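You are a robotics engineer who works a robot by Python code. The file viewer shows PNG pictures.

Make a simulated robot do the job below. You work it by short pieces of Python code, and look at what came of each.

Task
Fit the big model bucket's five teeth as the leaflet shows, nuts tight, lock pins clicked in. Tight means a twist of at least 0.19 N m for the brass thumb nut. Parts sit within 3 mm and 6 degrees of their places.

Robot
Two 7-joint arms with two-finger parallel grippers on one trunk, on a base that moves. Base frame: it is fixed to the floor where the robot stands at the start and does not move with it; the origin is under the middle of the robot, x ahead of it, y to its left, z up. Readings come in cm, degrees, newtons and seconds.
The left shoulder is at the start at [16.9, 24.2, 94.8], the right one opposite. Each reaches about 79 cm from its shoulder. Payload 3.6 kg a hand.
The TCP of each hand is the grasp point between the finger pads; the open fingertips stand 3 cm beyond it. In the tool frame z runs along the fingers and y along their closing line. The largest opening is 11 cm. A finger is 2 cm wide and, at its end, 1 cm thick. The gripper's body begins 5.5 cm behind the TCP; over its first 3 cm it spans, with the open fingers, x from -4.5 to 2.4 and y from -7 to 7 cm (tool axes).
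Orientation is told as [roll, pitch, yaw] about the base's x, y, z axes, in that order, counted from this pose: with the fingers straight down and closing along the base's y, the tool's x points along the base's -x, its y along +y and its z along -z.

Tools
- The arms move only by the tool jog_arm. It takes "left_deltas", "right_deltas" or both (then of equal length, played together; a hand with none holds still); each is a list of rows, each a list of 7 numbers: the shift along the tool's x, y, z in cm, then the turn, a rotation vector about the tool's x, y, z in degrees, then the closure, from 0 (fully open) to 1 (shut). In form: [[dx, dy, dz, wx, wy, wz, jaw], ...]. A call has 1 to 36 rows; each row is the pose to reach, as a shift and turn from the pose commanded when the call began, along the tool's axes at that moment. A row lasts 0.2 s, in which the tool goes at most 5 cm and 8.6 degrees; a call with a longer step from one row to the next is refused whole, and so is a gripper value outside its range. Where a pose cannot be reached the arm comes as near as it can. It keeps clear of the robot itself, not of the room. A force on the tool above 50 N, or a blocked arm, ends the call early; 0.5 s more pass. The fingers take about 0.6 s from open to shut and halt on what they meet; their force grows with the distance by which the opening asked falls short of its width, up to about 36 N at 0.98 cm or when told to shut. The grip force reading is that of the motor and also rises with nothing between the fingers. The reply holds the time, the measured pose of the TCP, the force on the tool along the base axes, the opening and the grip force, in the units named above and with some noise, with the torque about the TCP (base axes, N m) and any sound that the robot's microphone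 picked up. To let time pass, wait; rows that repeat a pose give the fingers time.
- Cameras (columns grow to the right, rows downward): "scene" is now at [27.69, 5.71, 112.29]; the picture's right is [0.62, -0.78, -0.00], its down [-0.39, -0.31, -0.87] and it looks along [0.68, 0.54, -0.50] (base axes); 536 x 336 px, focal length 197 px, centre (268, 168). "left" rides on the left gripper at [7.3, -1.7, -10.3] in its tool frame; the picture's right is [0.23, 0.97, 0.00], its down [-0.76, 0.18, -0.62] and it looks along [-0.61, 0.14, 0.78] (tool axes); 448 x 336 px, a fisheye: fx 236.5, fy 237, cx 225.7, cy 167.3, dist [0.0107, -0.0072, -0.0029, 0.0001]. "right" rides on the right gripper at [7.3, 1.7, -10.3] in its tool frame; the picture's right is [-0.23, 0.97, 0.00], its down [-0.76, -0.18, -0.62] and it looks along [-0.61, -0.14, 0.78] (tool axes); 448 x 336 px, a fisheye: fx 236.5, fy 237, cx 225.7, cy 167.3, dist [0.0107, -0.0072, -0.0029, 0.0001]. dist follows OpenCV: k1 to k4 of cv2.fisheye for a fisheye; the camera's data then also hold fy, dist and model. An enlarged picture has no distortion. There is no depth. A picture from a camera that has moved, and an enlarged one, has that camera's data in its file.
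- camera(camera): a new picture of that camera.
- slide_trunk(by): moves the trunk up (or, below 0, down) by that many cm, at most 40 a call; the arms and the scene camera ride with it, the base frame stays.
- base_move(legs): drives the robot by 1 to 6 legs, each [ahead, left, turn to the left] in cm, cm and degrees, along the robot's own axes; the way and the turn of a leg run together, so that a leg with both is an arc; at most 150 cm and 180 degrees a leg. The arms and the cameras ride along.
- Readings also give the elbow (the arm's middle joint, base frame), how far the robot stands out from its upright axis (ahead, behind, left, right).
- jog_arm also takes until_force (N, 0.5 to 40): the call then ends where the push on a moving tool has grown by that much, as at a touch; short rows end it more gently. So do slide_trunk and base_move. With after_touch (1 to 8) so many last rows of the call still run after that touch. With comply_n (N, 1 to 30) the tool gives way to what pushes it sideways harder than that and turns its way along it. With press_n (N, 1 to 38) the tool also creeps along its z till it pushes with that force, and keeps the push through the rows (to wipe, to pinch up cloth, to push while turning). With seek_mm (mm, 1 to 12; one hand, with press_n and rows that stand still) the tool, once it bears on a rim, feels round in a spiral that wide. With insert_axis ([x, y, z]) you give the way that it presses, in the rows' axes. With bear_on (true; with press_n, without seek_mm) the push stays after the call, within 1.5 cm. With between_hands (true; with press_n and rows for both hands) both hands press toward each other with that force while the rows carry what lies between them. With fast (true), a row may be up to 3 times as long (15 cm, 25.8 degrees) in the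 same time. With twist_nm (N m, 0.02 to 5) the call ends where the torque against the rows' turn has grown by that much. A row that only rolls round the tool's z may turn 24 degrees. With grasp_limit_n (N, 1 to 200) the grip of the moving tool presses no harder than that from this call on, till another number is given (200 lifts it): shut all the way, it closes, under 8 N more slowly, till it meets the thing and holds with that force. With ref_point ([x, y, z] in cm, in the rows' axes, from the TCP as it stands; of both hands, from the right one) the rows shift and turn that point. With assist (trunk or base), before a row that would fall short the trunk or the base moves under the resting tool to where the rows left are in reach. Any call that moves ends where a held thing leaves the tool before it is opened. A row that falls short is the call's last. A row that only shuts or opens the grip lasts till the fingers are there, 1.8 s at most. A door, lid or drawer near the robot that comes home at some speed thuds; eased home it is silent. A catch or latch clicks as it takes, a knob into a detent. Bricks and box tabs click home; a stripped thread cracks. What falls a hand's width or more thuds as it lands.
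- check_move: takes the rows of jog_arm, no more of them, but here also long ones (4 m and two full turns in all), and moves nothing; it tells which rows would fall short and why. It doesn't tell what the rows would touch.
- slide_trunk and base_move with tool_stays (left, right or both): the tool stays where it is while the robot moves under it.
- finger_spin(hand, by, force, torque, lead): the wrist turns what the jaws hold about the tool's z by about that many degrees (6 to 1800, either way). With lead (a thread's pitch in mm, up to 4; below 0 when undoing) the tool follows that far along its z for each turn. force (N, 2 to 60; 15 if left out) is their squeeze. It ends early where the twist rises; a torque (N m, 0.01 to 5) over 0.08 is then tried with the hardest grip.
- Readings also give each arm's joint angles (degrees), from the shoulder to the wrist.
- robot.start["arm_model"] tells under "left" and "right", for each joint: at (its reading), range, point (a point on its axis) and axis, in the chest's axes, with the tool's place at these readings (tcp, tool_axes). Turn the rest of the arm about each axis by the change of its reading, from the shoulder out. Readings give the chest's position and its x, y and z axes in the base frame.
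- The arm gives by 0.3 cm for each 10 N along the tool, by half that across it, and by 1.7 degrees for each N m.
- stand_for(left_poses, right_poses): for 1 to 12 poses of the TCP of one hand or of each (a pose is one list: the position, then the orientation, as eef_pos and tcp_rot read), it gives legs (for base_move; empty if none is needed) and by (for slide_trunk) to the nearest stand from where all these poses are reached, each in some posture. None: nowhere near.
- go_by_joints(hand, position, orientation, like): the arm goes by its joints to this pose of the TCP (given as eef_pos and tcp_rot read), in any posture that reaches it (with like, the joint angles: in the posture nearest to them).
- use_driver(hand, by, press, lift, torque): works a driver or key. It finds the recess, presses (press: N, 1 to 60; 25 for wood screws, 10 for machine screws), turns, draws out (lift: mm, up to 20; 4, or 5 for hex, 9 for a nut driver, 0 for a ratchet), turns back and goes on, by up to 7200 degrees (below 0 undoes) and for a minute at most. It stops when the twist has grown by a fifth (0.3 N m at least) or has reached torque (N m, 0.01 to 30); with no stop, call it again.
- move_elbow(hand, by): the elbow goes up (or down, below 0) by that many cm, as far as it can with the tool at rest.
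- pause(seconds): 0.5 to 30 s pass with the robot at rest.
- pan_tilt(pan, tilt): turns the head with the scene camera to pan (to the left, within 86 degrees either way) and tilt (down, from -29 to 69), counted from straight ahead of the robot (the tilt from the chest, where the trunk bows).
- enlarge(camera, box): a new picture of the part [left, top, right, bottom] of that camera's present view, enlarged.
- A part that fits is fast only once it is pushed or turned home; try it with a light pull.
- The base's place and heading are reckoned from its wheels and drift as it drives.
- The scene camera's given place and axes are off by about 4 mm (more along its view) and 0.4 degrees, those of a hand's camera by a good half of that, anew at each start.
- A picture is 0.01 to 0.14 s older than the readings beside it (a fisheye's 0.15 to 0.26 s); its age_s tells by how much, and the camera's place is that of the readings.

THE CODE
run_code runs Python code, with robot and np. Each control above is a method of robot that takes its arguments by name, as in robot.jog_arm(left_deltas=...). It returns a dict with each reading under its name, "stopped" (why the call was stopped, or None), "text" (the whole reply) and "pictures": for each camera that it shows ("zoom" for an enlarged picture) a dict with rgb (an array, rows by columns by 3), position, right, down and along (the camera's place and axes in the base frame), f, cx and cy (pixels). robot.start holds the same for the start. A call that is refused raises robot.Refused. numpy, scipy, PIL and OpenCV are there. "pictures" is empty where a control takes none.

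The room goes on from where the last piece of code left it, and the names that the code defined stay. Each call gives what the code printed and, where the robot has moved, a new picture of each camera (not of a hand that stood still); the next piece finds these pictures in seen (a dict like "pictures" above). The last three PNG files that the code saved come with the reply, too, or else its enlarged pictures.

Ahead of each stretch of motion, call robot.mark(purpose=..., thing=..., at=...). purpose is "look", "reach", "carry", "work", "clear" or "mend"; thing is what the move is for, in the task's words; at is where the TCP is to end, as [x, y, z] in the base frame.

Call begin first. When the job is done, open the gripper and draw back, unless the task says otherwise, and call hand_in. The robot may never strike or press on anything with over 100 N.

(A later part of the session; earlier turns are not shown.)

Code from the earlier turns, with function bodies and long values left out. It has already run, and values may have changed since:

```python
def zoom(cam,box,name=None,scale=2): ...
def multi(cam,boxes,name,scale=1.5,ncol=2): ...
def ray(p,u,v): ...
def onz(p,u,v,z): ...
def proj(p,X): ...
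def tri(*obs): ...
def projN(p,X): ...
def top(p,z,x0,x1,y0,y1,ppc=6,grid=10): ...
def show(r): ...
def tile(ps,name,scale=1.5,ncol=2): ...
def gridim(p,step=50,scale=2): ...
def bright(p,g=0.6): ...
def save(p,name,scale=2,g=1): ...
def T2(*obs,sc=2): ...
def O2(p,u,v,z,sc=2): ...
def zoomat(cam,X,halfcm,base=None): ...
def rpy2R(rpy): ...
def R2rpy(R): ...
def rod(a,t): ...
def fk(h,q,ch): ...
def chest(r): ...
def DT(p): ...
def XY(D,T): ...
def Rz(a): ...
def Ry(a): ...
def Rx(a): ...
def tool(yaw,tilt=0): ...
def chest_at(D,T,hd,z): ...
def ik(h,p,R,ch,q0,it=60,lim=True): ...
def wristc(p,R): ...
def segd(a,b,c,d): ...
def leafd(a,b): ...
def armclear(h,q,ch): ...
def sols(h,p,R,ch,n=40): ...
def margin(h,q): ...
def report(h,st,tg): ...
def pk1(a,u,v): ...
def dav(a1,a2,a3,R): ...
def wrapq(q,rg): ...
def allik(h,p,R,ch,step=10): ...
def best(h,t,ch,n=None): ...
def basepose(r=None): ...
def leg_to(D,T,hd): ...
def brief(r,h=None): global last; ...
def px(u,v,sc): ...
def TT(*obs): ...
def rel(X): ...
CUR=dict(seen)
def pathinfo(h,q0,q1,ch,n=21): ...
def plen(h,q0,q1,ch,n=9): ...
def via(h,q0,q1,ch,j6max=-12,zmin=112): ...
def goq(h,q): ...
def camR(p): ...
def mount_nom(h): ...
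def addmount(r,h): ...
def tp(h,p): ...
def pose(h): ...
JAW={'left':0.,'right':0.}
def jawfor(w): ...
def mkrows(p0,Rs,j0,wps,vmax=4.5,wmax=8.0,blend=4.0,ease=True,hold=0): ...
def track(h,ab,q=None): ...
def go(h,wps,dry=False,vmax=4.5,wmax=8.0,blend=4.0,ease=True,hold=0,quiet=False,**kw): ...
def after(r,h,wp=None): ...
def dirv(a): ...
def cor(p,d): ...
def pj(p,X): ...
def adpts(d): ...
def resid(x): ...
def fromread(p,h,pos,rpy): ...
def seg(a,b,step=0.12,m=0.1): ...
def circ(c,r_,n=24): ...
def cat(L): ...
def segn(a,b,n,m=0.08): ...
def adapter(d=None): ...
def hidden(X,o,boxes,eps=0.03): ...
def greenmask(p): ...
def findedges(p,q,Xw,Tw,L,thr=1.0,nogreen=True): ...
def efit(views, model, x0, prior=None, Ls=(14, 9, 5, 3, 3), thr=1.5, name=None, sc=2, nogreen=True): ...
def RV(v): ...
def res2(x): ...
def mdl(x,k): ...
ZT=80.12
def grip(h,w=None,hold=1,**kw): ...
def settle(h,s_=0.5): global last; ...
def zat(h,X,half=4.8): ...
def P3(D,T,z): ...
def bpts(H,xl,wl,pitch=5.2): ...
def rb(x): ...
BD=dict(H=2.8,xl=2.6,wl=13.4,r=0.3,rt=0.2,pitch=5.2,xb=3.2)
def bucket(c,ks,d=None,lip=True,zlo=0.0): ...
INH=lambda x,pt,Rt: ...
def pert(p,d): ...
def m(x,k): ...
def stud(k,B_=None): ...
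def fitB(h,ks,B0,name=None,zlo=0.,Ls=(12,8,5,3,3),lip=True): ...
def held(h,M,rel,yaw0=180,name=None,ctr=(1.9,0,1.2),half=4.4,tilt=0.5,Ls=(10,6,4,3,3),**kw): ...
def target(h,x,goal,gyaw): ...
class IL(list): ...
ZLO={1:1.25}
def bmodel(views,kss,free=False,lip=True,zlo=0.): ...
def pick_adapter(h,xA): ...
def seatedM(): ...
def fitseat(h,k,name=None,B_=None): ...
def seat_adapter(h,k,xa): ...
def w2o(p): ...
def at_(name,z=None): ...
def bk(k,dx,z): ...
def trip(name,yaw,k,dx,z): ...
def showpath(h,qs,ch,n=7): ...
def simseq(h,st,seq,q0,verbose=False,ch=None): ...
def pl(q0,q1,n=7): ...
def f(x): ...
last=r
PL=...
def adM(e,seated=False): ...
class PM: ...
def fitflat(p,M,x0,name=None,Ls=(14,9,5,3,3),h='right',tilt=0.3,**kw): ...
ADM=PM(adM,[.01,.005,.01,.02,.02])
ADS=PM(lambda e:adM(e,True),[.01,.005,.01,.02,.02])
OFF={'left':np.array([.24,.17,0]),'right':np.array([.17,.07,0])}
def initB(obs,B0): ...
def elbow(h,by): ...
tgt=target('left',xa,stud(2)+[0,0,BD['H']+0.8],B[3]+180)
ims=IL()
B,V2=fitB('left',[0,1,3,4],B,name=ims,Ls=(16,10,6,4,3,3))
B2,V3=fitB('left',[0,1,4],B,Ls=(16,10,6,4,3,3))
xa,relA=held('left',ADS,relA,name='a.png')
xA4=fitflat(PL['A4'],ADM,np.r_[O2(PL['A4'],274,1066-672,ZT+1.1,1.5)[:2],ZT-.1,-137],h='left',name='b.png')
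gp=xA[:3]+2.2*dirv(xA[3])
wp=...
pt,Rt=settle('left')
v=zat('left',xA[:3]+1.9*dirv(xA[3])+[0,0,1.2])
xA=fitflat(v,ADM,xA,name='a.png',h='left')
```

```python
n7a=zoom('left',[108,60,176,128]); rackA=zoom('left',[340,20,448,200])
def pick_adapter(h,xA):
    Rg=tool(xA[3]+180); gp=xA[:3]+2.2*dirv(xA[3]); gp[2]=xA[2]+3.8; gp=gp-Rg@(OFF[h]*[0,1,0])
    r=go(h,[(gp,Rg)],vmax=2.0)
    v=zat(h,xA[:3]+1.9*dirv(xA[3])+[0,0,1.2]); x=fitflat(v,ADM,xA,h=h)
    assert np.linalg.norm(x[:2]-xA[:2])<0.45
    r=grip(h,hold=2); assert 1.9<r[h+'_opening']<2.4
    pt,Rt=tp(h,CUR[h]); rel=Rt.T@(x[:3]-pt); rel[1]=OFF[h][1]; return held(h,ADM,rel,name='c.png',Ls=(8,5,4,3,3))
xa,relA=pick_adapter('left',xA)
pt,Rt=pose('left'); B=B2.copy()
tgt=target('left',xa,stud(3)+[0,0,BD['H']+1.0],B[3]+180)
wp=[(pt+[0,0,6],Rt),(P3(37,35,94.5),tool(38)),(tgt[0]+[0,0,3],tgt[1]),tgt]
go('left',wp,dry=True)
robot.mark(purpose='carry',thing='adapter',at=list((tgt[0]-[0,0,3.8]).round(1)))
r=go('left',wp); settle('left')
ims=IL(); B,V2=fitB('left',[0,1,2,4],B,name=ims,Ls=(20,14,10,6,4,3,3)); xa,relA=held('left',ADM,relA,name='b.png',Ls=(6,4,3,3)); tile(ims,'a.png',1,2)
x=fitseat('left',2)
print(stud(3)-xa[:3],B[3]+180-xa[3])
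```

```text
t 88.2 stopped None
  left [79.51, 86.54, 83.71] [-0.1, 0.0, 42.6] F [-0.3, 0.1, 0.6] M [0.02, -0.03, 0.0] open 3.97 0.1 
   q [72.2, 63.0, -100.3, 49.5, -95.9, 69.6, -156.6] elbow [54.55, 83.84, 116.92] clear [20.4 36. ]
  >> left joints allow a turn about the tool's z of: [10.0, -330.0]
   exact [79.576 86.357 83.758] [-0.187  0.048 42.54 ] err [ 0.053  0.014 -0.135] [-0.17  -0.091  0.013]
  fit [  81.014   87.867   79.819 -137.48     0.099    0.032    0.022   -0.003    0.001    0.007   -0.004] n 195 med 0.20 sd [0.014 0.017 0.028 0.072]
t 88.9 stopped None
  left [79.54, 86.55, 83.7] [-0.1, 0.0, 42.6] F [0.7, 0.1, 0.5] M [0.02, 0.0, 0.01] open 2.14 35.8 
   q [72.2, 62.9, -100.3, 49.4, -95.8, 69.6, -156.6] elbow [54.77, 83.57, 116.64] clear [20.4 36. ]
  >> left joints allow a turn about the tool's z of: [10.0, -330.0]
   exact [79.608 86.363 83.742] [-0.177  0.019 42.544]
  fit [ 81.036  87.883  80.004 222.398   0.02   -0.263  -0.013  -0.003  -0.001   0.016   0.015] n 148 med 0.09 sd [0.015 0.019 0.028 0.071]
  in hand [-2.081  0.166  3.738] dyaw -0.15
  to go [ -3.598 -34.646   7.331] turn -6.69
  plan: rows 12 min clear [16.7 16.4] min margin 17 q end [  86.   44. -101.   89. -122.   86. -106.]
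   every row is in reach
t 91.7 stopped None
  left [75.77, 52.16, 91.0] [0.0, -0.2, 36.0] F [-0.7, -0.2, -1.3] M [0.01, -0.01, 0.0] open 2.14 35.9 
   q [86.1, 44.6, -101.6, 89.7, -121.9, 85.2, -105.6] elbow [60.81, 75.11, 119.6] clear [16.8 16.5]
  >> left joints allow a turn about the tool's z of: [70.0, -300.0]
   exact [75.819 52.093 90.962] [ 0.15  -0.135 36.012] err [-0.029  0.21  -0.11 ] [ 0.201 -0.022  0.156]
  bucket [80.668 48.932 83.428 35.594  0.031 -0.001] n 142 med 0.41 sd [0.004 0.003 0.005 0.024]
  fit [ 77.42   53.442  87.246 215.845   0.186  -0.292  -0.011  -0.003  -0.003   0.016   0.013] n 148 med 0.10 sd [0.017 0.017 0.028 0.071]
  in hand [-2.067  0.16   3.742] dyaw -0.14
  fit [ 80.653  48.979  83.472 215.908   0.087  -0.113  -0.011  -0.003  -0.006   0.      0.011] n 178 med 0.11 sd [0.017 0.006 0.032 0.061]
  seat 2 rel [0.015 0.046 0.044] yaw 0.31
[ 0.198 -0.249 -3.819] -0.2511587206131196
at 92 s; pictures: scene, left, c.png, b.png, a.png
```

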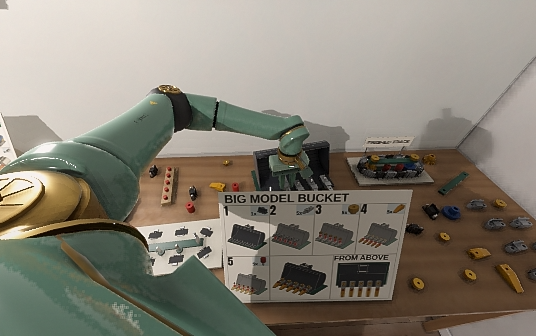

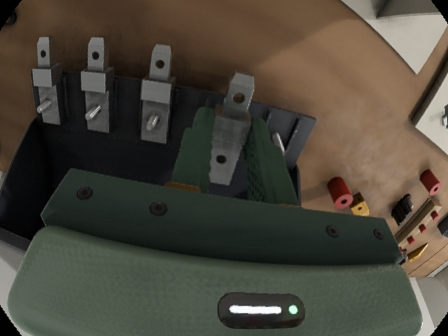

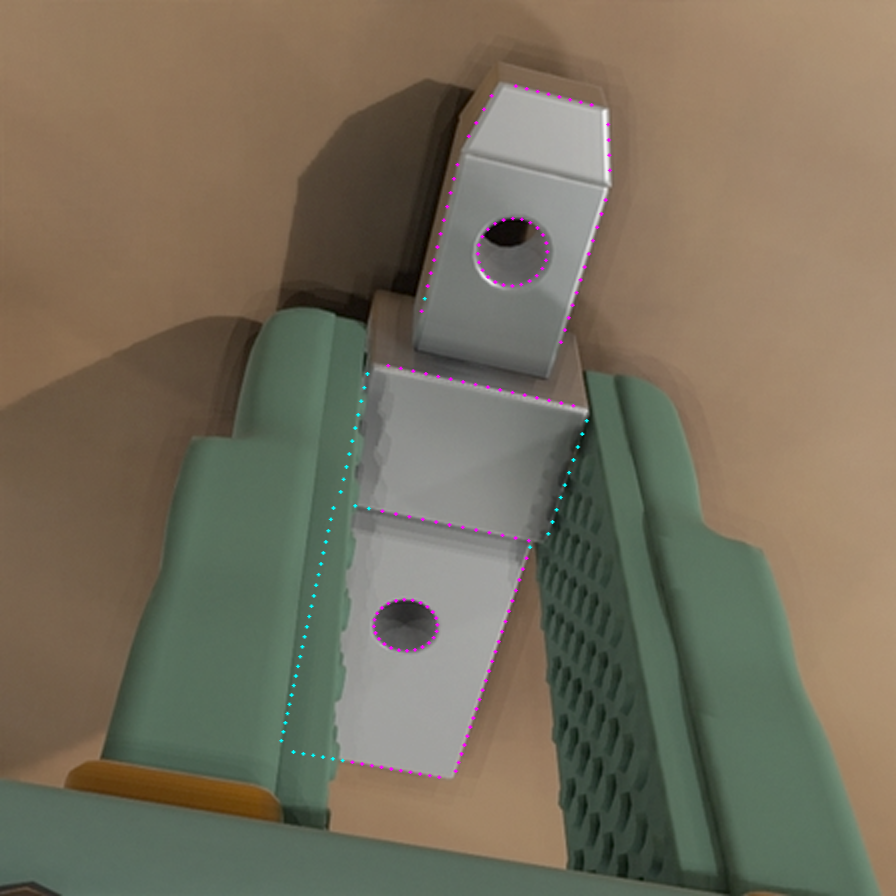

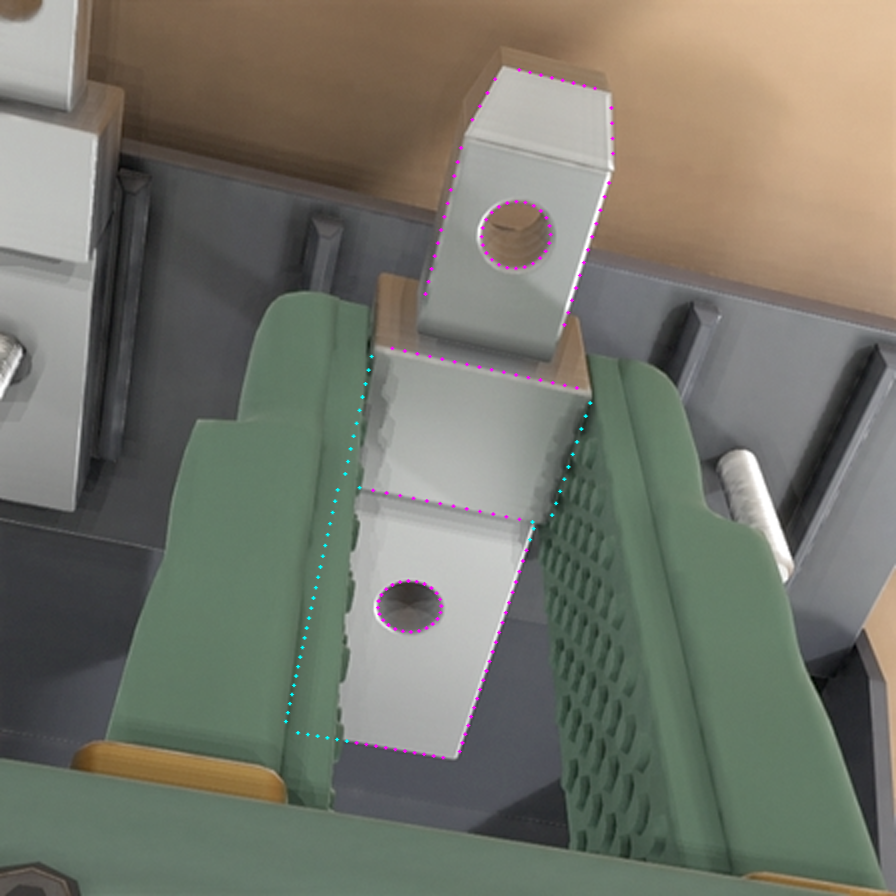

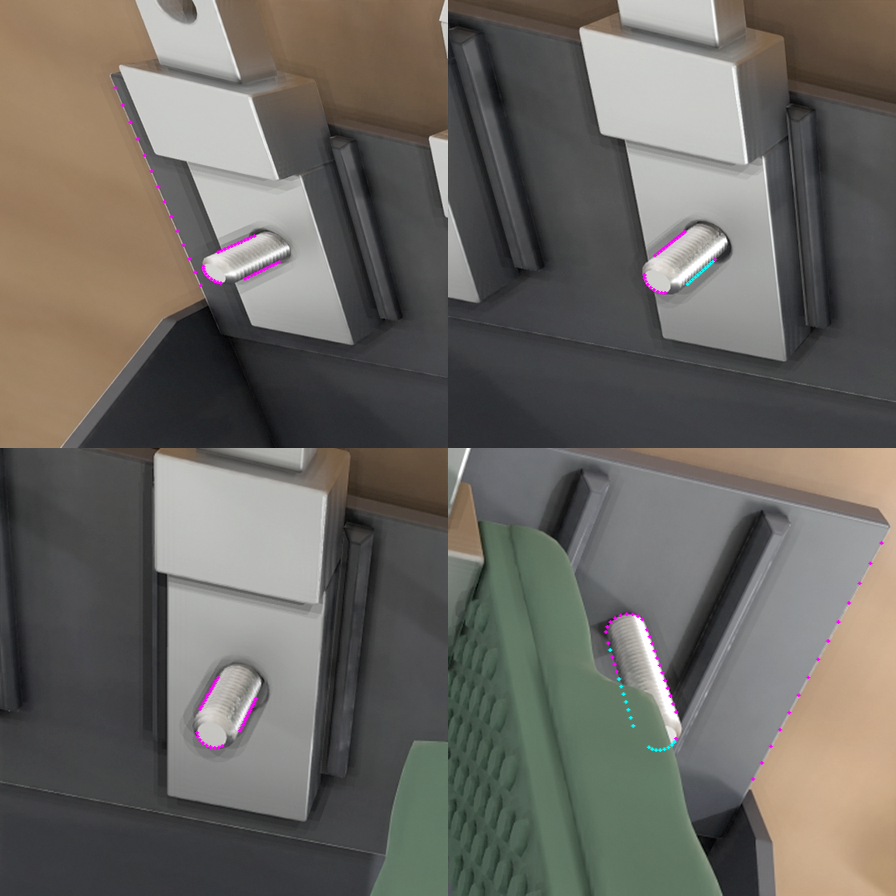

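```python
r=seat_adapter('left',3,xa)
xa,relA=held('left',ADS,relA,name='a.png',Ls=(6,4,3,3)); x=fitseat('left',2)
print(Rz(-B[3])@(xa[:3]-x[:3]),xa[3]-x[3])
```

```text
to go [ 0.198 -0.249 -0.699] turn -0.25
t 94.9 stopped stopped in row 10 (left hand): the force on the tool changed by as much as was asked; the commanded pose now lies on the row's line, as far along as the tool got
  left [76.06, 51.84, 87.28] [0.0, -0.2, 36.0] F [-1.1, 0.6, 1.4] M [0.02, 0.02, 0.02] open 2.14 36.1 
   q [81.7, 42.0, -101.7, 84.8, -122.3, 80.9, -105.2] elbow [60.93, 74.06, 117.24] clear [15.2 16.6]
  >> left joints allow a turn about the tool's z of: [70.0, -300.0]
  >> stopped in row 10 (left hand): the force on the tool changed by as much as was asked; the commanded pose now lies on the row's line, as far along as the tool got
   exact [76.049 51.752 87.426] [ 0.177 -0.085 36.011] err [ 0.016 -0.104  0.557] [0.193 0.034 0.273]
  fit [ 77.624  53.12   83.681 215.885   0.218  -0.223  -0.011  -0.002  -0.006   0.      0.013] n 124 med 0.10 sd [0.017 0.019 0.031 0.08 ]
  in hand [-2.072  0.169  3.749] dyaw -0.13
  fit [ 80.61   48.938  83.686 215.959   0.101  -0.118  -0.013  -0.002  -0.005   0.      0.011] n 178 med 0.12 sd [0.018 0.007 0.026 0.065]
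  seat 2 rel [-0.044  0.038  0.258] yaw 0.37
[ 0.006  5.139 -0.005] -0.07454685553852869
at 95 s; pictures: scene, left, a.png
```

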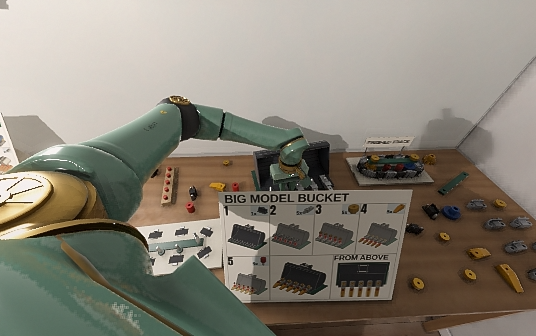

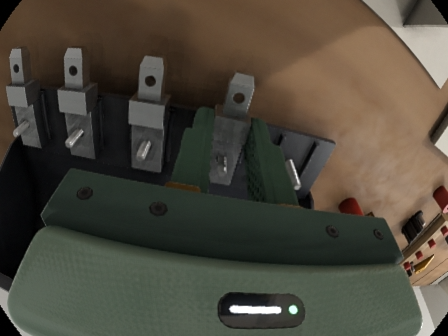

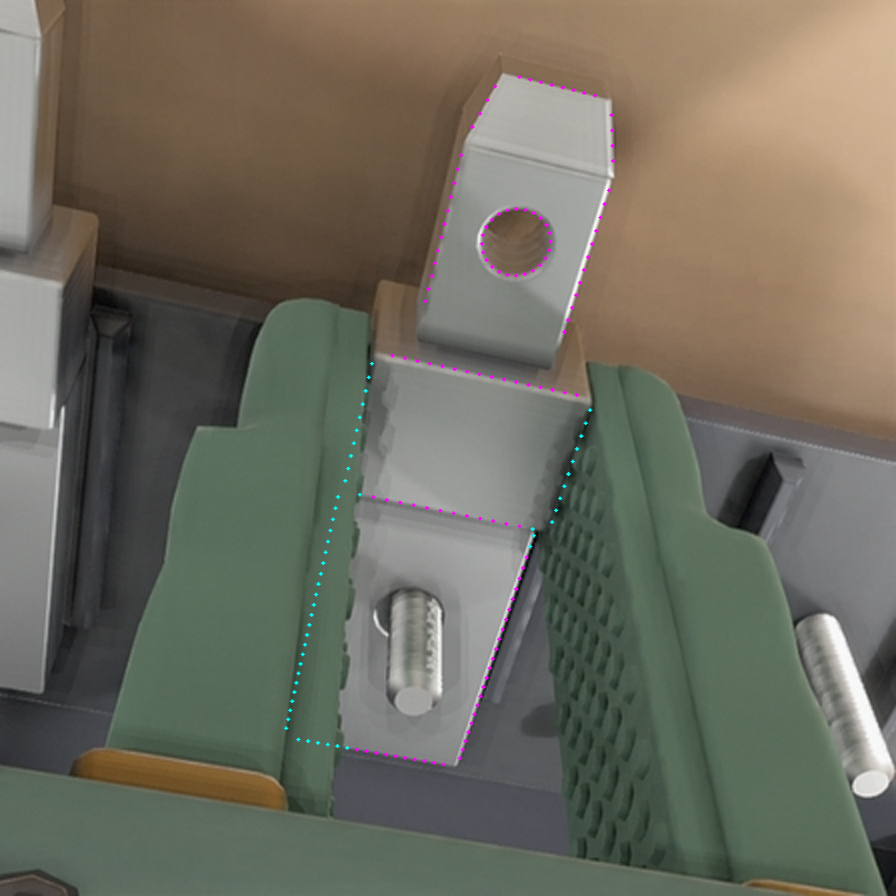

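```python
ZLO[3]=1.25
pt,Rt=pose('left')
robot.mark(purpose='clear',thing='adapter',at=list((pt+[0,0,7]).round(1)))
r=grip('left',3.5)
def w2o(p): return np.array(p[:2])+[-0.25,-1.0]
xA=np.array([33.8,104.6,80.0,167.8]); gp=xA[:3]+2.2*dirv(xA[3]); ch=chest(last)
for z in (84,96):
    print('z',z)
    for q in sorted(allik('left',[gp[0],gp[1],z],tool(-12.2),ch,step=8),key=lambda q:(np.sign(q[5]),q[2])):
        e=fk('left',q,ch)[2][3]
        if e[2]>105 and q[2]<0: print(q.round(),DT(e).round(),e[2].round(),round(margin('left',q)))
```

```text
t 95.4 stopped None
  left [76.1, 51.81, 87.24] [0.1, -0.2, 36.0] F [0.1, -0.2, -0.4] M [0.0, -0.02, 0.01] open 3.5 0.0 
   q [81.7, 41.9, -101.7, 84.7, -122.3, 80.9, -105.2] elbow [61.16, 73.62, 117.27] clear [15.2 16.6]
  >> left joints allow a turn about the tool's z of: [70.0, -300.0]
   exact [76.093 51.726 87.386] [ 0.227 -0.071 35.998]
z 84
[  65.  120. -141.   88.  153.  -24.  -71.] [ 8. 73.] 129.0 6
[  71.  124. -141.   88.  138.  -28.  -59.] [ 6. 74.] 128.0 6
[  77.  128. -139.   88.  127.  -34.  -50.] [ 4. 74.] 127.0 8
[  83.  132. -138.   88.  119.  -40.  -44.] [ 1. 75.] 126.0 9
[  88.  136. -135.   88.  114.  -46.  -40.] [-1. 75.] 125.0 11
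[  38.  108. -134.   88. -143.  -23. -122.] [15. 70.] 129.0 13
[  93.  139. -133.   88.  109.  -53.  -37.] [-3. 75.] 123.0 8
[  98.  143. -130.   88.  105.  -60.  -34.] [-4. 74.] 121.0 4
[ 104.  146. -127.   88.  102.  -67.  -33.] [-6. 74.] 119.0 1
[  23.  104. -126.   88. -125.  -28. -133.] [18. 69.] 129.0 21
[   2.  102. -111.   88. -111.  -33. -139.] [20. 67.] 128.0 33
[ -26.  101.  -90.   88. -100.  -39. -142.] [21. 66.] 126.0 30
[ -53.  102.  -69.   88.  -91.  -46. -143.] [23. 65.] 125.0 13
[  65.  120. -141.   88.  -40.   24.   97.] [ 8. 73.] 129.0 6
[  58.  115. -141.   88.  -18.   21.   82.] [11. 72.] 129.0 6
[  71.  124. -141.   88.  -57.   28.  107.] [ 6. 74.] 128.0 6
[  77.  128. -139.   88.  -70.   34.  113.] [ 4. 74.] 127.0 8
[  49.  111. -139.   88.    5.   21.   63.] [13. 71.] 129.0 8
[  83.  132. -138.   88.  -81.   40.  115.] [ 1. 75.] 126.0 9
[  88.  136. -135.   88.  -91.   46.  116.] [-1. 75.] 125.0 11
[  38.  108. -134.   88.   25.   23.   46.] [15. 70.] 129.0 13
[  93.  139. -133.   88.  -99.   53.  115.] [-3. 75.] 123.0 8
[  98.  143. -130.   88. -107.   60.  113.] [-4. 74.] 121.0 4
[ 104.  146. -127.   88. -114.   67.  111.] [-6. 74.] 119.0 1
[  23.  104. -126.   88.   41.   28.   33.] [18. 69.] 129.0 21
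[   2.  102. -111.   88.   52.   33.   24.] [20. 67.] 128.0 36
[-26. 101. -90.  88.  60.  39.  18.] [21. 66.] 126.0 40
[-53. 102. -69.  88.  66.  46.  13.] [23. 65.] 125.0 13
z 96
[  44.  134. -119.   99.  157.  -34.  -70.] [ 6. 70.] 139.0 7
[  51.  137. -119.   99.  145.  -39.  -59.] [ 3. 71.] 138.0 10
[  58.  140. -118.   99.  136.  -44.  -51.] [ 0. 72.] 137.0 7
[  20.  126. -117.   99. -153.  -32. -111.] [14. 67.] 139.0 11
[  64.  143. -117.   99.  130.  -51.  -44.] [-2. 73.] 135.0 4
[  71.  145. -115.   99.  124.  -58.  -39.] [-4. 73.] 133.0 2
[  10.  123. -115.   99. -137.  -35. -121.] [16. 66.] 139.0 24
[   0.  121. -112.   99. -123.  -40. -129.] [19. 64.] 138.0 26
[ -11.  119. -108.   99. -111.  -46. -134.] [21. 63.] 136.0 28
[ -23.  117. -102.   99. -101.  -52. -137.] [23. 62.] 135.0 30
[ -36.  116.  -96.   99.  -92.  -59. -138.] [24. 61.] 133.0 30
[ -49.  116.  -90.   99.  -83.  -66. -137.] [26. 60.] 130.0 17
[ -62.  116.  -84.   99.  -75.  -74. -136.] [27. 59.] 128.0 4
[  44.  134. -119.   99.  -40.   34.   93.] [ 6. 70.] 139.0 13
[  36.  131. -119.   99.  -24.   31.   81.] [ 8. 69.] 139.0 16
[  51.  137. -119.   99.  -55.   39.  101.] [ 3. 71.] 138.0 10
[  28.  128. -119.   99.   -6.   30.   68.] [11. 68.] 140.0 19
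[  58.  140. -118.   99.  -67.   44.  106.] [ 0. 72.] 137.0 7
[  20.  126. -117.   99.   11.   32.   53.] [14. 67.] 139.0 21
[  64.  143. -117.   99.  -77.   51.  109.] [-2. 73.] 135.0 4
[  71.  145. -115.   99.  -86.   58.  111.] [-4. 73.] 133.0 2
[  10.  123. -115.   99.   25.   35.   41.] [16. 66.] 139.0 24
[   0.  121. -112.   99.   36.   40.   30.] [19. 64.] 138.0 26
[ -11.  119. -108.   99.   45.   46.   22.] [21. 63.] 136.0 28
[ -23.  117. -102.   99.   51.   52.   16.] [23. 62.] 135.0 30
[-36. 116. -96.  99.  56.  59.  11.] [24. 61.] 133.0 30
[-49. 116. -90.  99.  60.  66.   6.] [26. 60.] 130.0 17
[-62. 116. -84.  99.  63.  74.   3.] [27. 59.] 128.0 4
at 95 s; pictures: scene, left
```

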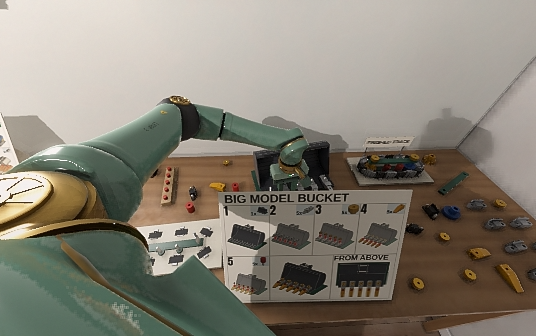

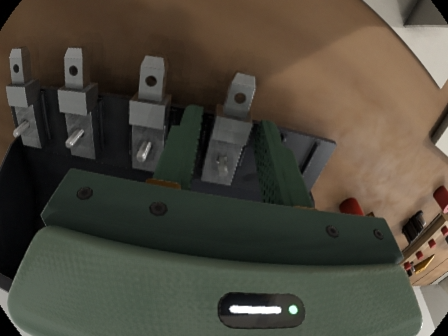

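```python
robot.mark(purpose='reach',thing='adapter',at=[gp[0],gp[1],83.9])
wp=[(pt+[0,0,8],tool(R2rpy(Rt)[2]),jawfor(3.5)),(P3(35,42,99),tool(40),jawfor(4.0)),(P3(30,62,102),tool(50),jawfor(4.0))]
go('left',wp,dry=True,blend=6)
r=go('left',wp,blend=6,ease=True)
qA5,ok=ik('left',np.array([gp[0],gp[1],100]),tool(-12.2),chest(last),[70,140,-112,102,125,-62,-42]); print(qA5,ok)
showpath('left',[np.array(last['left_joint angles']),qA5],chest(last))
```

```text
plan: rows 14 min clear [16.2 16.1] min margin 17 q end [  95.  129.  -96.  119. -124.  102. -155.]
   every row is in reach
t 98.7 stopped None
  left [52.55, 92.39, 101.64] [-0.1, 0.3, 49.6] F [0.0, 0.7, -0.1] M [-0.01, -0.01, 0.01] open 3.93 0.0 
   q [93.9, 127.6, -96.0, 117.5, -122.8, 99.7, -154.9] elbow [23.65, 92.73, 124.59] clear [27.6 30.7]
  >> left joints allow a turn about the tool's z of: [20.0, -350.0]
   exact [ 52.412  92.324 101.841] [-0.037  0.295 49.564] err [ 0.209  0.235 -0.159] [-0.249  0.162 -0.436]
[  63.728  147.    -110.672  101.021  131.095  -58.442  -41.191] False
seg [15.4 24.4 64.6 99.6]
   [30. 62.] 102.0 z [-0. -0. -1.] elbow [ 5. 74.] 125.0 [28. 31.]
   [30. 56.] 103.0 z [ 0.3 -0.5 -0.8] elbow [ 3. 75.] 126.0 [28. 25.]
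   [35. 55.] 107.0 z [ 0.7 -0.5 -0.5] elbow [ 1. 75.] 128.0 [28. 27.]
   [41. 64.] 109.0 z [ 0.9 -0.1 -0.4] elbow [-0. 74.] 130.0 [28. 37.]
   [38. 77.] 106.0 z [ 0.7  0.4 -0.6] elbow [-2. 74.] 132.0 [28. 44.]
   [28. 84.] 101.0 z [ 0.3  0.4 -0.9] elbow [-3. 73.] 134.0 [28. 47.]
   [17. 82.] 100.0 z [-0. -0. -1.] elbow [-4. 72.] 137.0 [28. 48.]
at 99 s; pictures: scene, left
```

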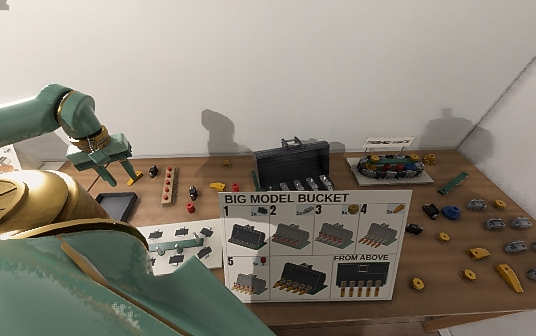

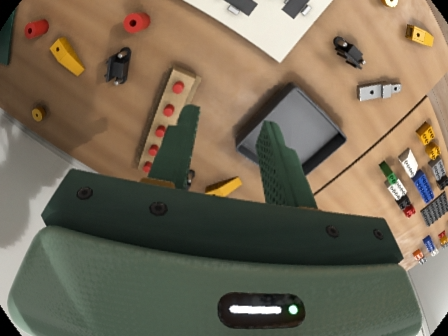

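```python
settle('left')
PM_={k:zoom('left',b) for k,b in dict(A5=[350,65,410,120],N6=[372,0,412,25],T5=[398,12,442,56],T4=[198,160,250,212],rackA=[140,60,215,135],rackB=[125,110,200,185]).items()}
h1=onz(CUR['left'],372,92,81.2); xA=fitflat(PM_['A5'],ADM,[h1[0],h1[1],80.0,167.8],name='a.png',h='left',Ls=(24,14,9,5,3,3))
tile([gridim(PM_[k],scale=1) for k in PM_],'b.png',1,3)
gp=xA[:3]+2.2*dirv(xA[3])
qA5,ok=ik('left',np.array([gp[0],gp[1],96]),tool(xA[3]+180),chest(last),[58,140,-118,99,136,-44,-51]); print(qA5,ok,pathinfo('left',np.array(last['left_joint angles']),qA5,chest(last)))
if ok and abs(xA[2]-80)<0.6: r=goq('left',qA5)
```

```text
fit [ 33.546 104.709  79.903 169.692   0.005   0.103  -0.013  -0.002  -0.012   0.016   0.009] n 202 med 0.10 sd [0.051 0.057 0.09  0.138]
[  57.537  139.607 -118.726   99.085  136.477  -43.458  -49.399] True [12.7 22.9 63.  95.7]
t 104.4 stopped None
  left [31.4, 105.09, 95.98] [0.1, 0.1, -10.3] F [-0.3, 0.0, -0.2] M [0.03, 0.01, 0.03] open 3.93 0.1 
   q [58.9, 140.3, -118.2, 98.9, 134.9, -45.1, -47.8] elbow [20.8, 88.89, 136.86] clear [27.5 48.8]
at 104 s; pictures: scene, left, a.png, b.png
```

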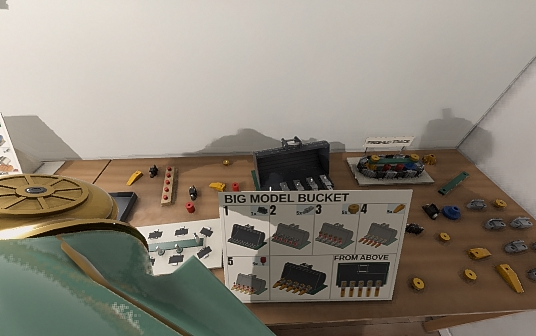

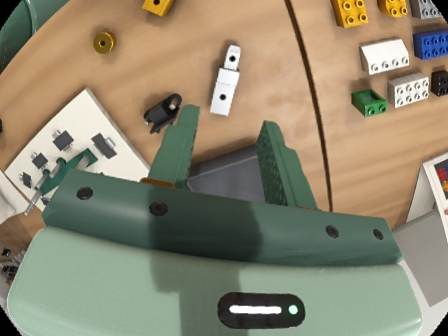

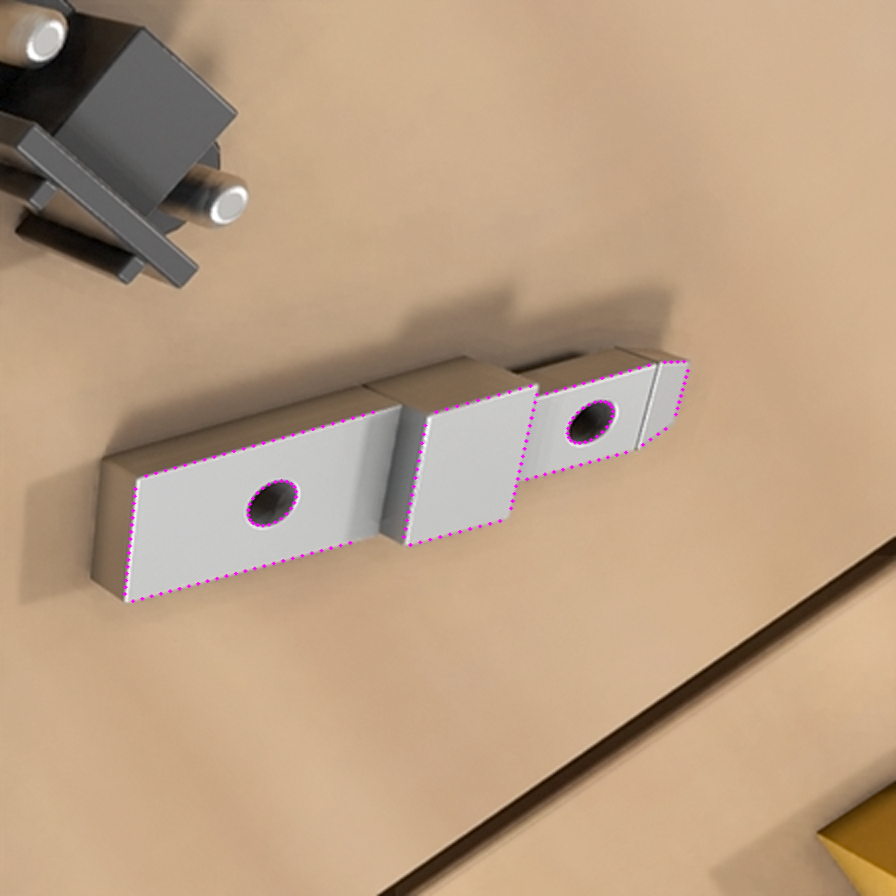

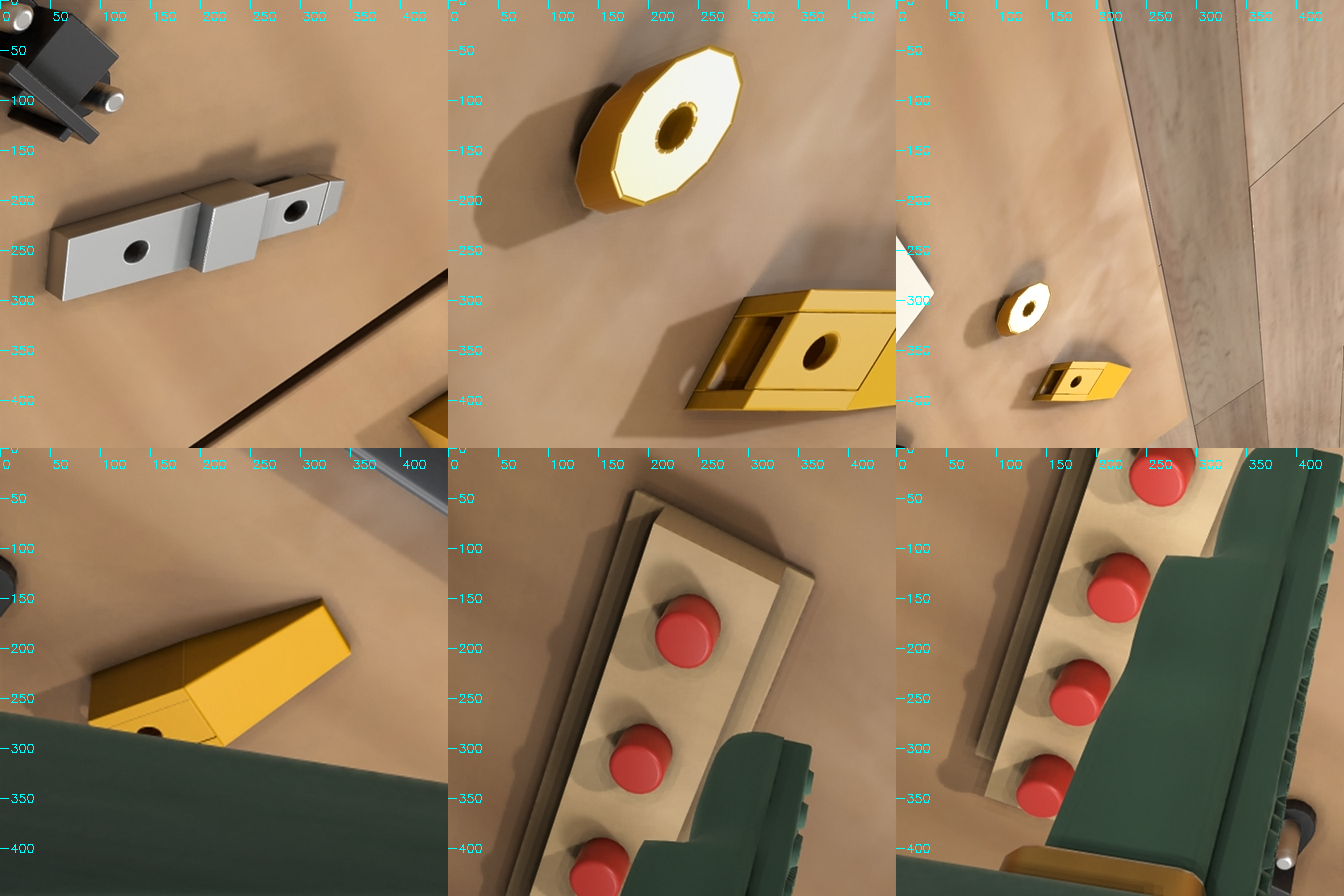

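```python
pt,Rt=settle('left')
n6a=zoom('left',[78,16,130,68]); t5b=zoom('left',[125,0,195,40])
v=zat('left',xA[:3]+1.9*dirv(xA[3])+[0,0,1.2]); xA=fitflat(v,ADM,xA,name='a.png',h='left',Ls=(20,14,9,5,3,3))
def pick_adapter(h,xA,vmax=2.0):
    Rg=tool(xA[3]+180); gp=xA[:3]+2.2*dirv(xA[3]); gp[2]=xA[2]+3.8; gp=gp-Rg@(OFF[h]*[0,1,0])
    r=go(h,[(gp,Rg)],vmax=vmax)
    v=zat(h,xA[:3]+1.9*dirv(xA[3])+[0,0,1.2]); x=fitflat(v,ADM,xA,h=h,Ls=(20,14,9,5,3,3),name='b.png')
    assert np.linalg.norm(x[:2]-xA[:2])<0.5
    r=grip(h,hold=2); assert 1.9<r[h+'_opening']<2.4
    pt,Rt=tp(h,CUR[h]); rel=Rt.T@(x[:3]-pt); rel[1]=OFF[h][1]; return held(h,ADM,rel,name='c.png',Ls=(8,5,4,3,3))
xa,relA=pick_adapter('left',xA,3.0)
pt,Rt=pose('left')
tgt=target('left',xa,stud(4)+[0,0,BD['H']+1.0],B[3]+180)
wp=[(pt+[0,0,9],Rt),(P3(33,55,95),tool(20)),(tgt[0]+[0,0,3.5],tgt[1]),tgt]
rows=go('left',wp,dry=True,blend=8)
```

```text
fit [ 33.945 104.936  79.88  169.585  -0.075  -0.207  -0.031  -0.003  -0.006   0.03    0.023] n 197 med 0.24 sd [0.02  0.007 0.047 0.062]
t 106.5 stopped None
  left [31.71, 105.36, 83.6] [0.0, 0.0, -10.4] F [0.4, 0.3, -0.1] M [0.0, 0.0, 0.01] open 3.93 0.1 
   q [77.3, 126.2, -140.9, 86.3, 129.9, -32.4, -50.8] elbow [23.86, 92.83, 127.58] clear [27.6 48.7]
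  >> left joints allow a turn about the tool's z of: [140.0, -250.0]
   exact [ 31.645 105.019  83.658] [ -0.062   0.003 -10.436] err [-0.106 -0.148 -0.022] [-0.06   0.015 -0.021]
  fit [ 33.82  104.766  79.764 169.545  -0.225  -0.35   -0.027  -0.004  -0.006   0.023   0.016] n 202 med 0.22 sd [0.021 0.006 0.029 0.065]
t 107.3 stopped None
  left [31.72, 105.35, 83.6] [0.0, 0.0, -10.4] F [0.6, -0.8, -0.5] M [-0.01, 0.01, 0.0] open 2.12 36.7 
   q [77.2, 126.2, -140.9, 86.4, 129.8, -32.3, -50.8] elbow [23.67, 92.47, 127.34] clear [27.6 48.7]
  >> left joints allow a turn about the tool's z of: [140.0, -250.0]
   exact [ 31.64  105.012  83.665] [ -0.04    0.033 -10.448]
  fit [ 33.829 104.785  79.896 169.555  -0.277  -0.272  -0.023  -0.003  -0.004   0.023   0.017] n 151 med 0.25 sd [0.024 0.01  0.03  0.08 ]
  in hand [-2.196  0.177  3.768] dyaw 0.00
  to go [ 40.739 -47.331   7.302] turn 46.04
  plan: rows 18 min clear [15.6 14.6] min margin 0 q end [-61. 147.  25.  99. 121. -44. 108.]
   every row is in reach
at 107 s; pictures: scene, left, a.png, b.png, c.png
```

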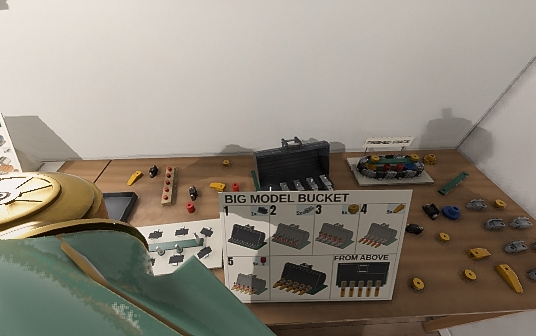

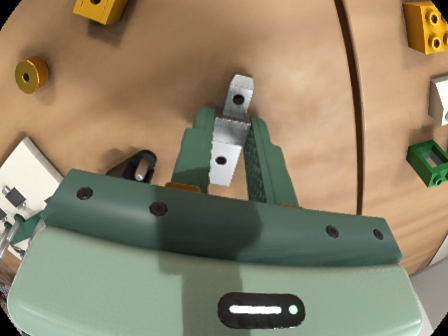

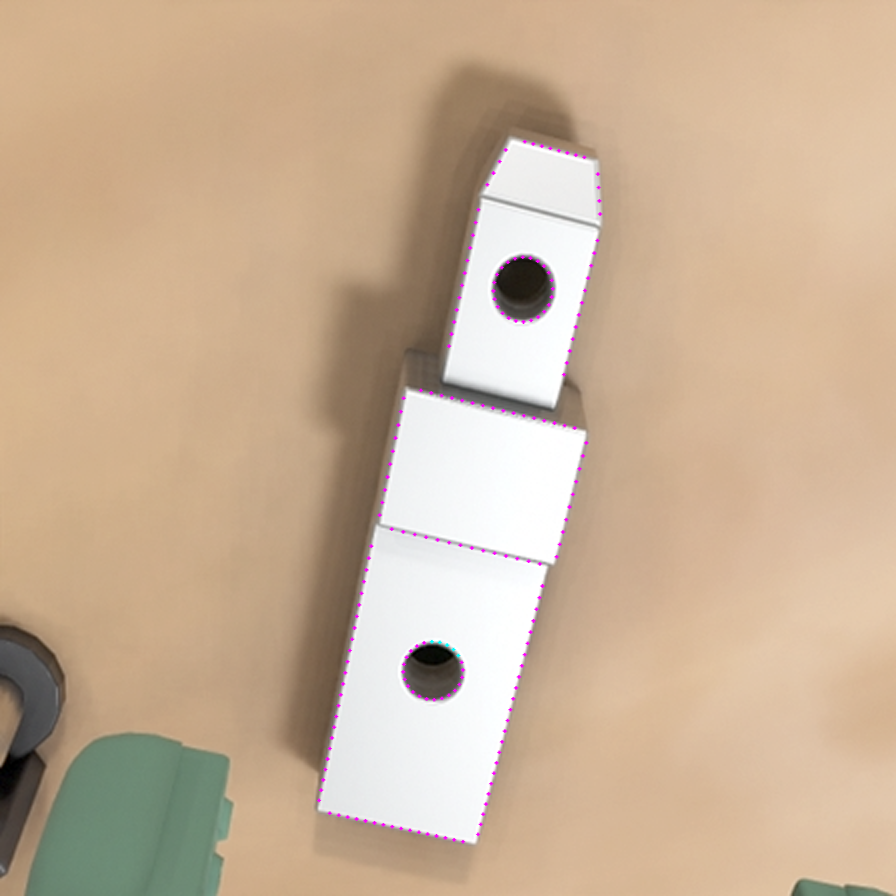

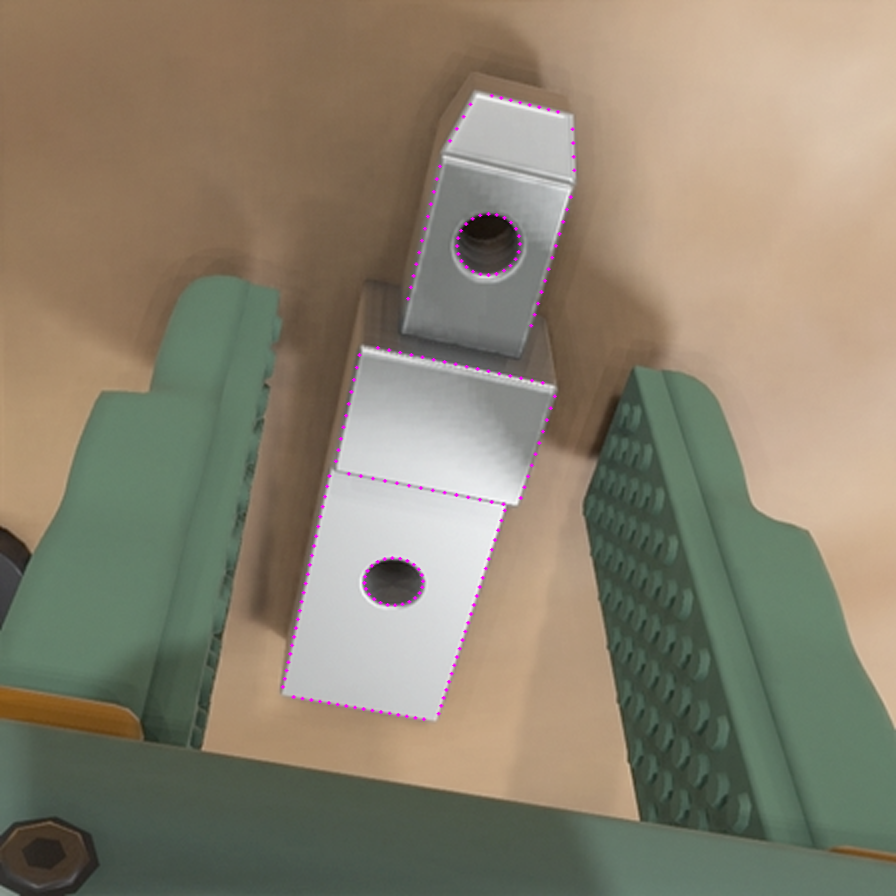

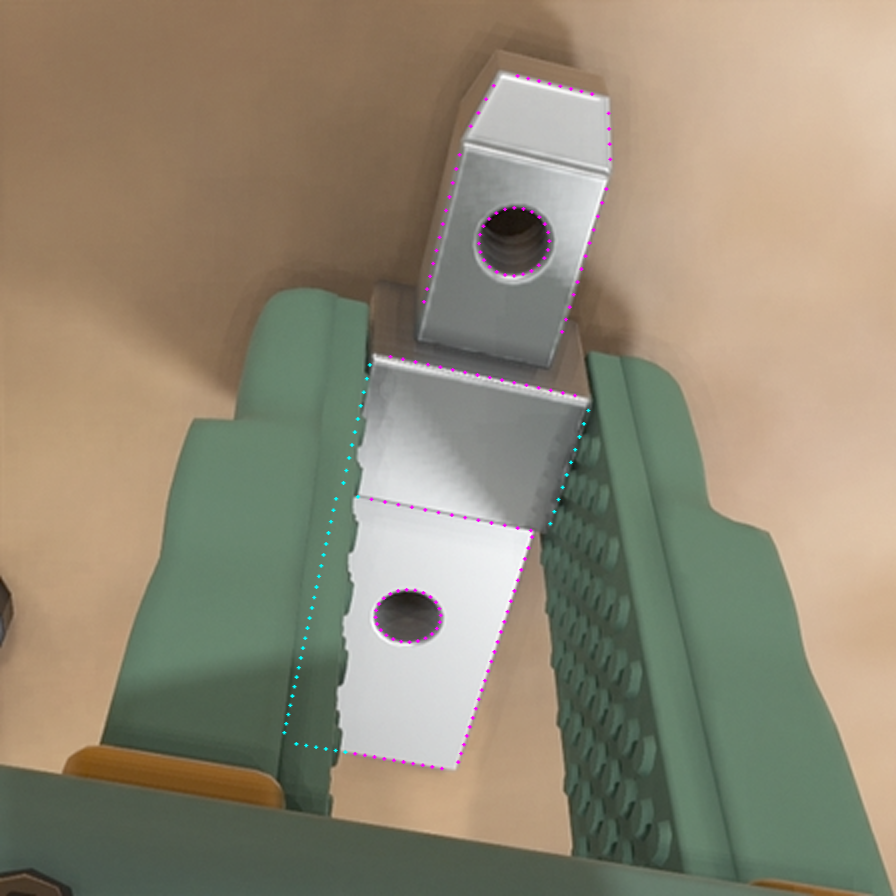

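```python
def simwp(h,wps,blend=8,q=None):
    p0,Rs=tp(h,CUR[h]); wps=[(w[0],w[1],JAW[h]) for w in wps]; rows,ab=mkrows(p0,Rs,JAW[h],wps,4.5,8,blend); q=np.array(last[h+'_joint angles']) if q is None else q; ch=chest(last); Q=[]
    for p,R in ab: q,ok=ik(h,p,R,ch,q); Q.append(q)
    return np.array(Q)
for mid in ((33,55,95),(45,58,95),(42,65,92),(28,58,95),(28,58,100),(36,60,102)):
    Q=simwp('left',[(pt+[0,0,7],Rt),(P3(*mid),tool(20)),(tgt[0]+[0,0,3.5],tgt[1]),tgt]); print(mid,'j1',Q[::2,0].round(),'end',Q[-1].round())
```

```text
(33, 55, 95) j1 [ 72.  52.  31.  12.  -4. -21. -35. -45. -59.] end [-61. 147.  25.  99. 121. -44. 108.]
(45, 58, 95) j1 [72. 55. 40. 29. 21. 15. 15. 27. 40. 46.] end [  44.   44.  -44.   99.  100. -123.  132.]
(42, 65, 92) j1 [72. 56. 43. 34. 27. 24. 24. 31. 42. 49.] end [  47.   47.  -49.   99.  100. -119.  131.]
(28, 58, 95) j1 [ 72.  52.  29.   6. -16. -31. -37. -45. -59.] end [-61. 147.  25.  99. 121. -44. 108.]
(28, 58, 100) j1 [ 72.  52.  31.  13.  -4. -22. -32. -43. -59.] end [-61. 147.  25.  99. 121. -44. 108.]
(36, 60, 102) j1 [ 72.  53.  37.  23.  10.  -7. -24. -37. -50. -61.] end [-61. 147.  25.  99. 121. -44. 108.]
at 107 s; pictures: none, as the robot has not moved
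```

```python
robot.mark(purpose='carry',thing='adapter',at=list((tgt[0]-[0,0,3.8]).round(1)))
wp=[(pt+[0,0,7],Rt),(P3(42,66,93),tool(15)),(P3(41,42,94.5),tool(28))]
go('left',wp,dry=True,blend=8)
r=go('left',wp,blend=8)
pt,Rt=pose('left')
wp=[(P3(35.5,28,94.5),tool(34)),(tgt[0]+[0,0,2.5],tgt[1]),tgt]
go('left',wp,dry=True);
```

```text
plan: rows 15 min clear [24.2 23.6] min margin 11 q end [ 30.  83. -38. 101. 109. -93.  88.]
   every row is in reach
t 110.8 stopped None
  left [70.71, 78.74, 94.46] [0.0, -0.1, 27.9] F [0.3, 0.3, -0.1] M [0.0, 0.0, 0.03] open 2.12 36.1 
   q [34.3, 83.8, -43.2, 100.8, 109.0, -91.7, 86.7] elbow [45.55, 90.81, 120.48] clear [24.4 23.8]
  >> left joints allow a turn about the tool's z of: [260.0, -80.0]
   exact [70.663 78.639 94.528] [ 0.02   0.017 27.89 ] err [0.132 0.155 0.028] [ 0.009  0.024 -0.11 ]
  plan: rows 7 min clear [12.9 15.3] min margin 37 q end [  50.   48.  -53.   99.  100. -115.  130.]
   every row is in reach
at 111 s; pictures: scene, left
```

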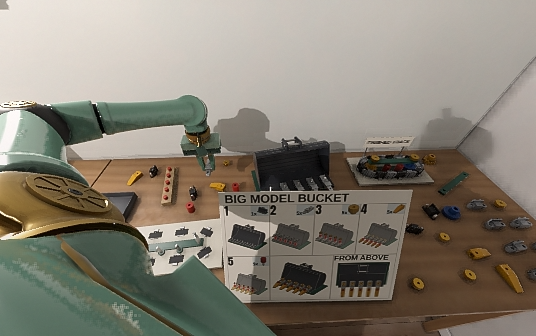

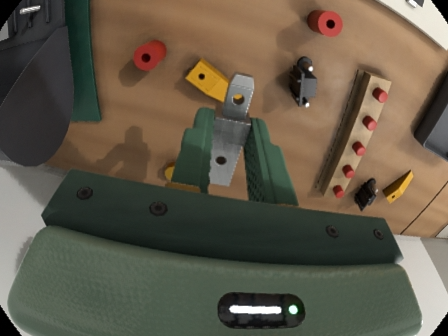

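```python
PM2={k:zoom('left',b) for k,b in dict(rackA=[345,65,405,135],rackB=[312,135,385,208],T4=[378,162,424,208]).items()}
r=elbow('left',3)
go('left',wp,dry=True)
r=go('left',wp); settle('left')
ims=IL(); B,V2=fitB('left',[0,1,2,3],B,name=ims,Ls=(20,14,10,6,4,3,3)); xa,relA=held('left',ADM,relA,name='b.png',Ls=(6,4,3,3)); tile(ims,'a.png',1,2)
x=fitseat('left',3)
print(stud(4)-xa[:3],B[3]+180-xa[3])
```

```text
t 112.7 stopped None
  left [70.67, 78.72, 94.45] [0.0, -0.1, 27.8] F [0.4, 0.6, -0.3] M [-0.01, -0.01, 0.03] open 2.12 36.1 
   q [88.6, 85.5, -102.2, 100.8, 110.1, -84.4, 84.5] elbow [45.91, 90.9, 123.15] clear [24.6 23.8]
   exact [70.632 78.633 94.526] [ 0.02   0.04  27.849]
  plan: rows 7 min clear [15.6 15.3] min margin 37 q end [  86.   53. -104.   99.  104.  -83.  124.]
   every row is in reach
t 114.5 stopped None
  left [72.96, 56.07, 91.03] [-0.2, 0.2, 35.7] F [0.5, 0.0, 0.0] M [-0.04, -0.03, -0.01] open 2.12 35.8 
   q [85.8, 53.3, -103.0, 99.0, 104.4, -83.1, 123.9] elbow [58.5, 79.13, 119.89] clear [15.7 15.4]
  >> left joints allow a turn about the tool's z of: [300.0, -50.0]
   exact [72.936 56.114 90.944] [-0.301  0.135 35.718] err [ 0.051  0.081 -0.021] [-0.323 -0.066  0.128]
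  bucket [80.454 48.786 83.617 35.702  0.117  0.081] n 131 med 0.32 sd [0.013 0.004 0.015 0.041]
  fit [ 74.483  57.356  87.286 215.907  -0.036  -0.209  -0.013  -0.003  -0.006   0.018   0.017] n 150 med 0.09 sd [0.017 0.017 0.028 0.071]
  in hand [-2.165  0.184  3.724] dyaw 0.13
  fit [ 77.466  53.032  83.618 215.847   0.063  -0.133  -0.011  -0.003  -0.007   0.      0.012] n 178 med 0.12 sd [0.017 0.006 0.031 0.061]
  seat 3 rel [ 0.052 -0.048  0.001] yaw 0.15
[-0.145 -0.059 -3.669] -0.20534735936089987
at 115 s; pictures: scene, left, b.png, a.png
```

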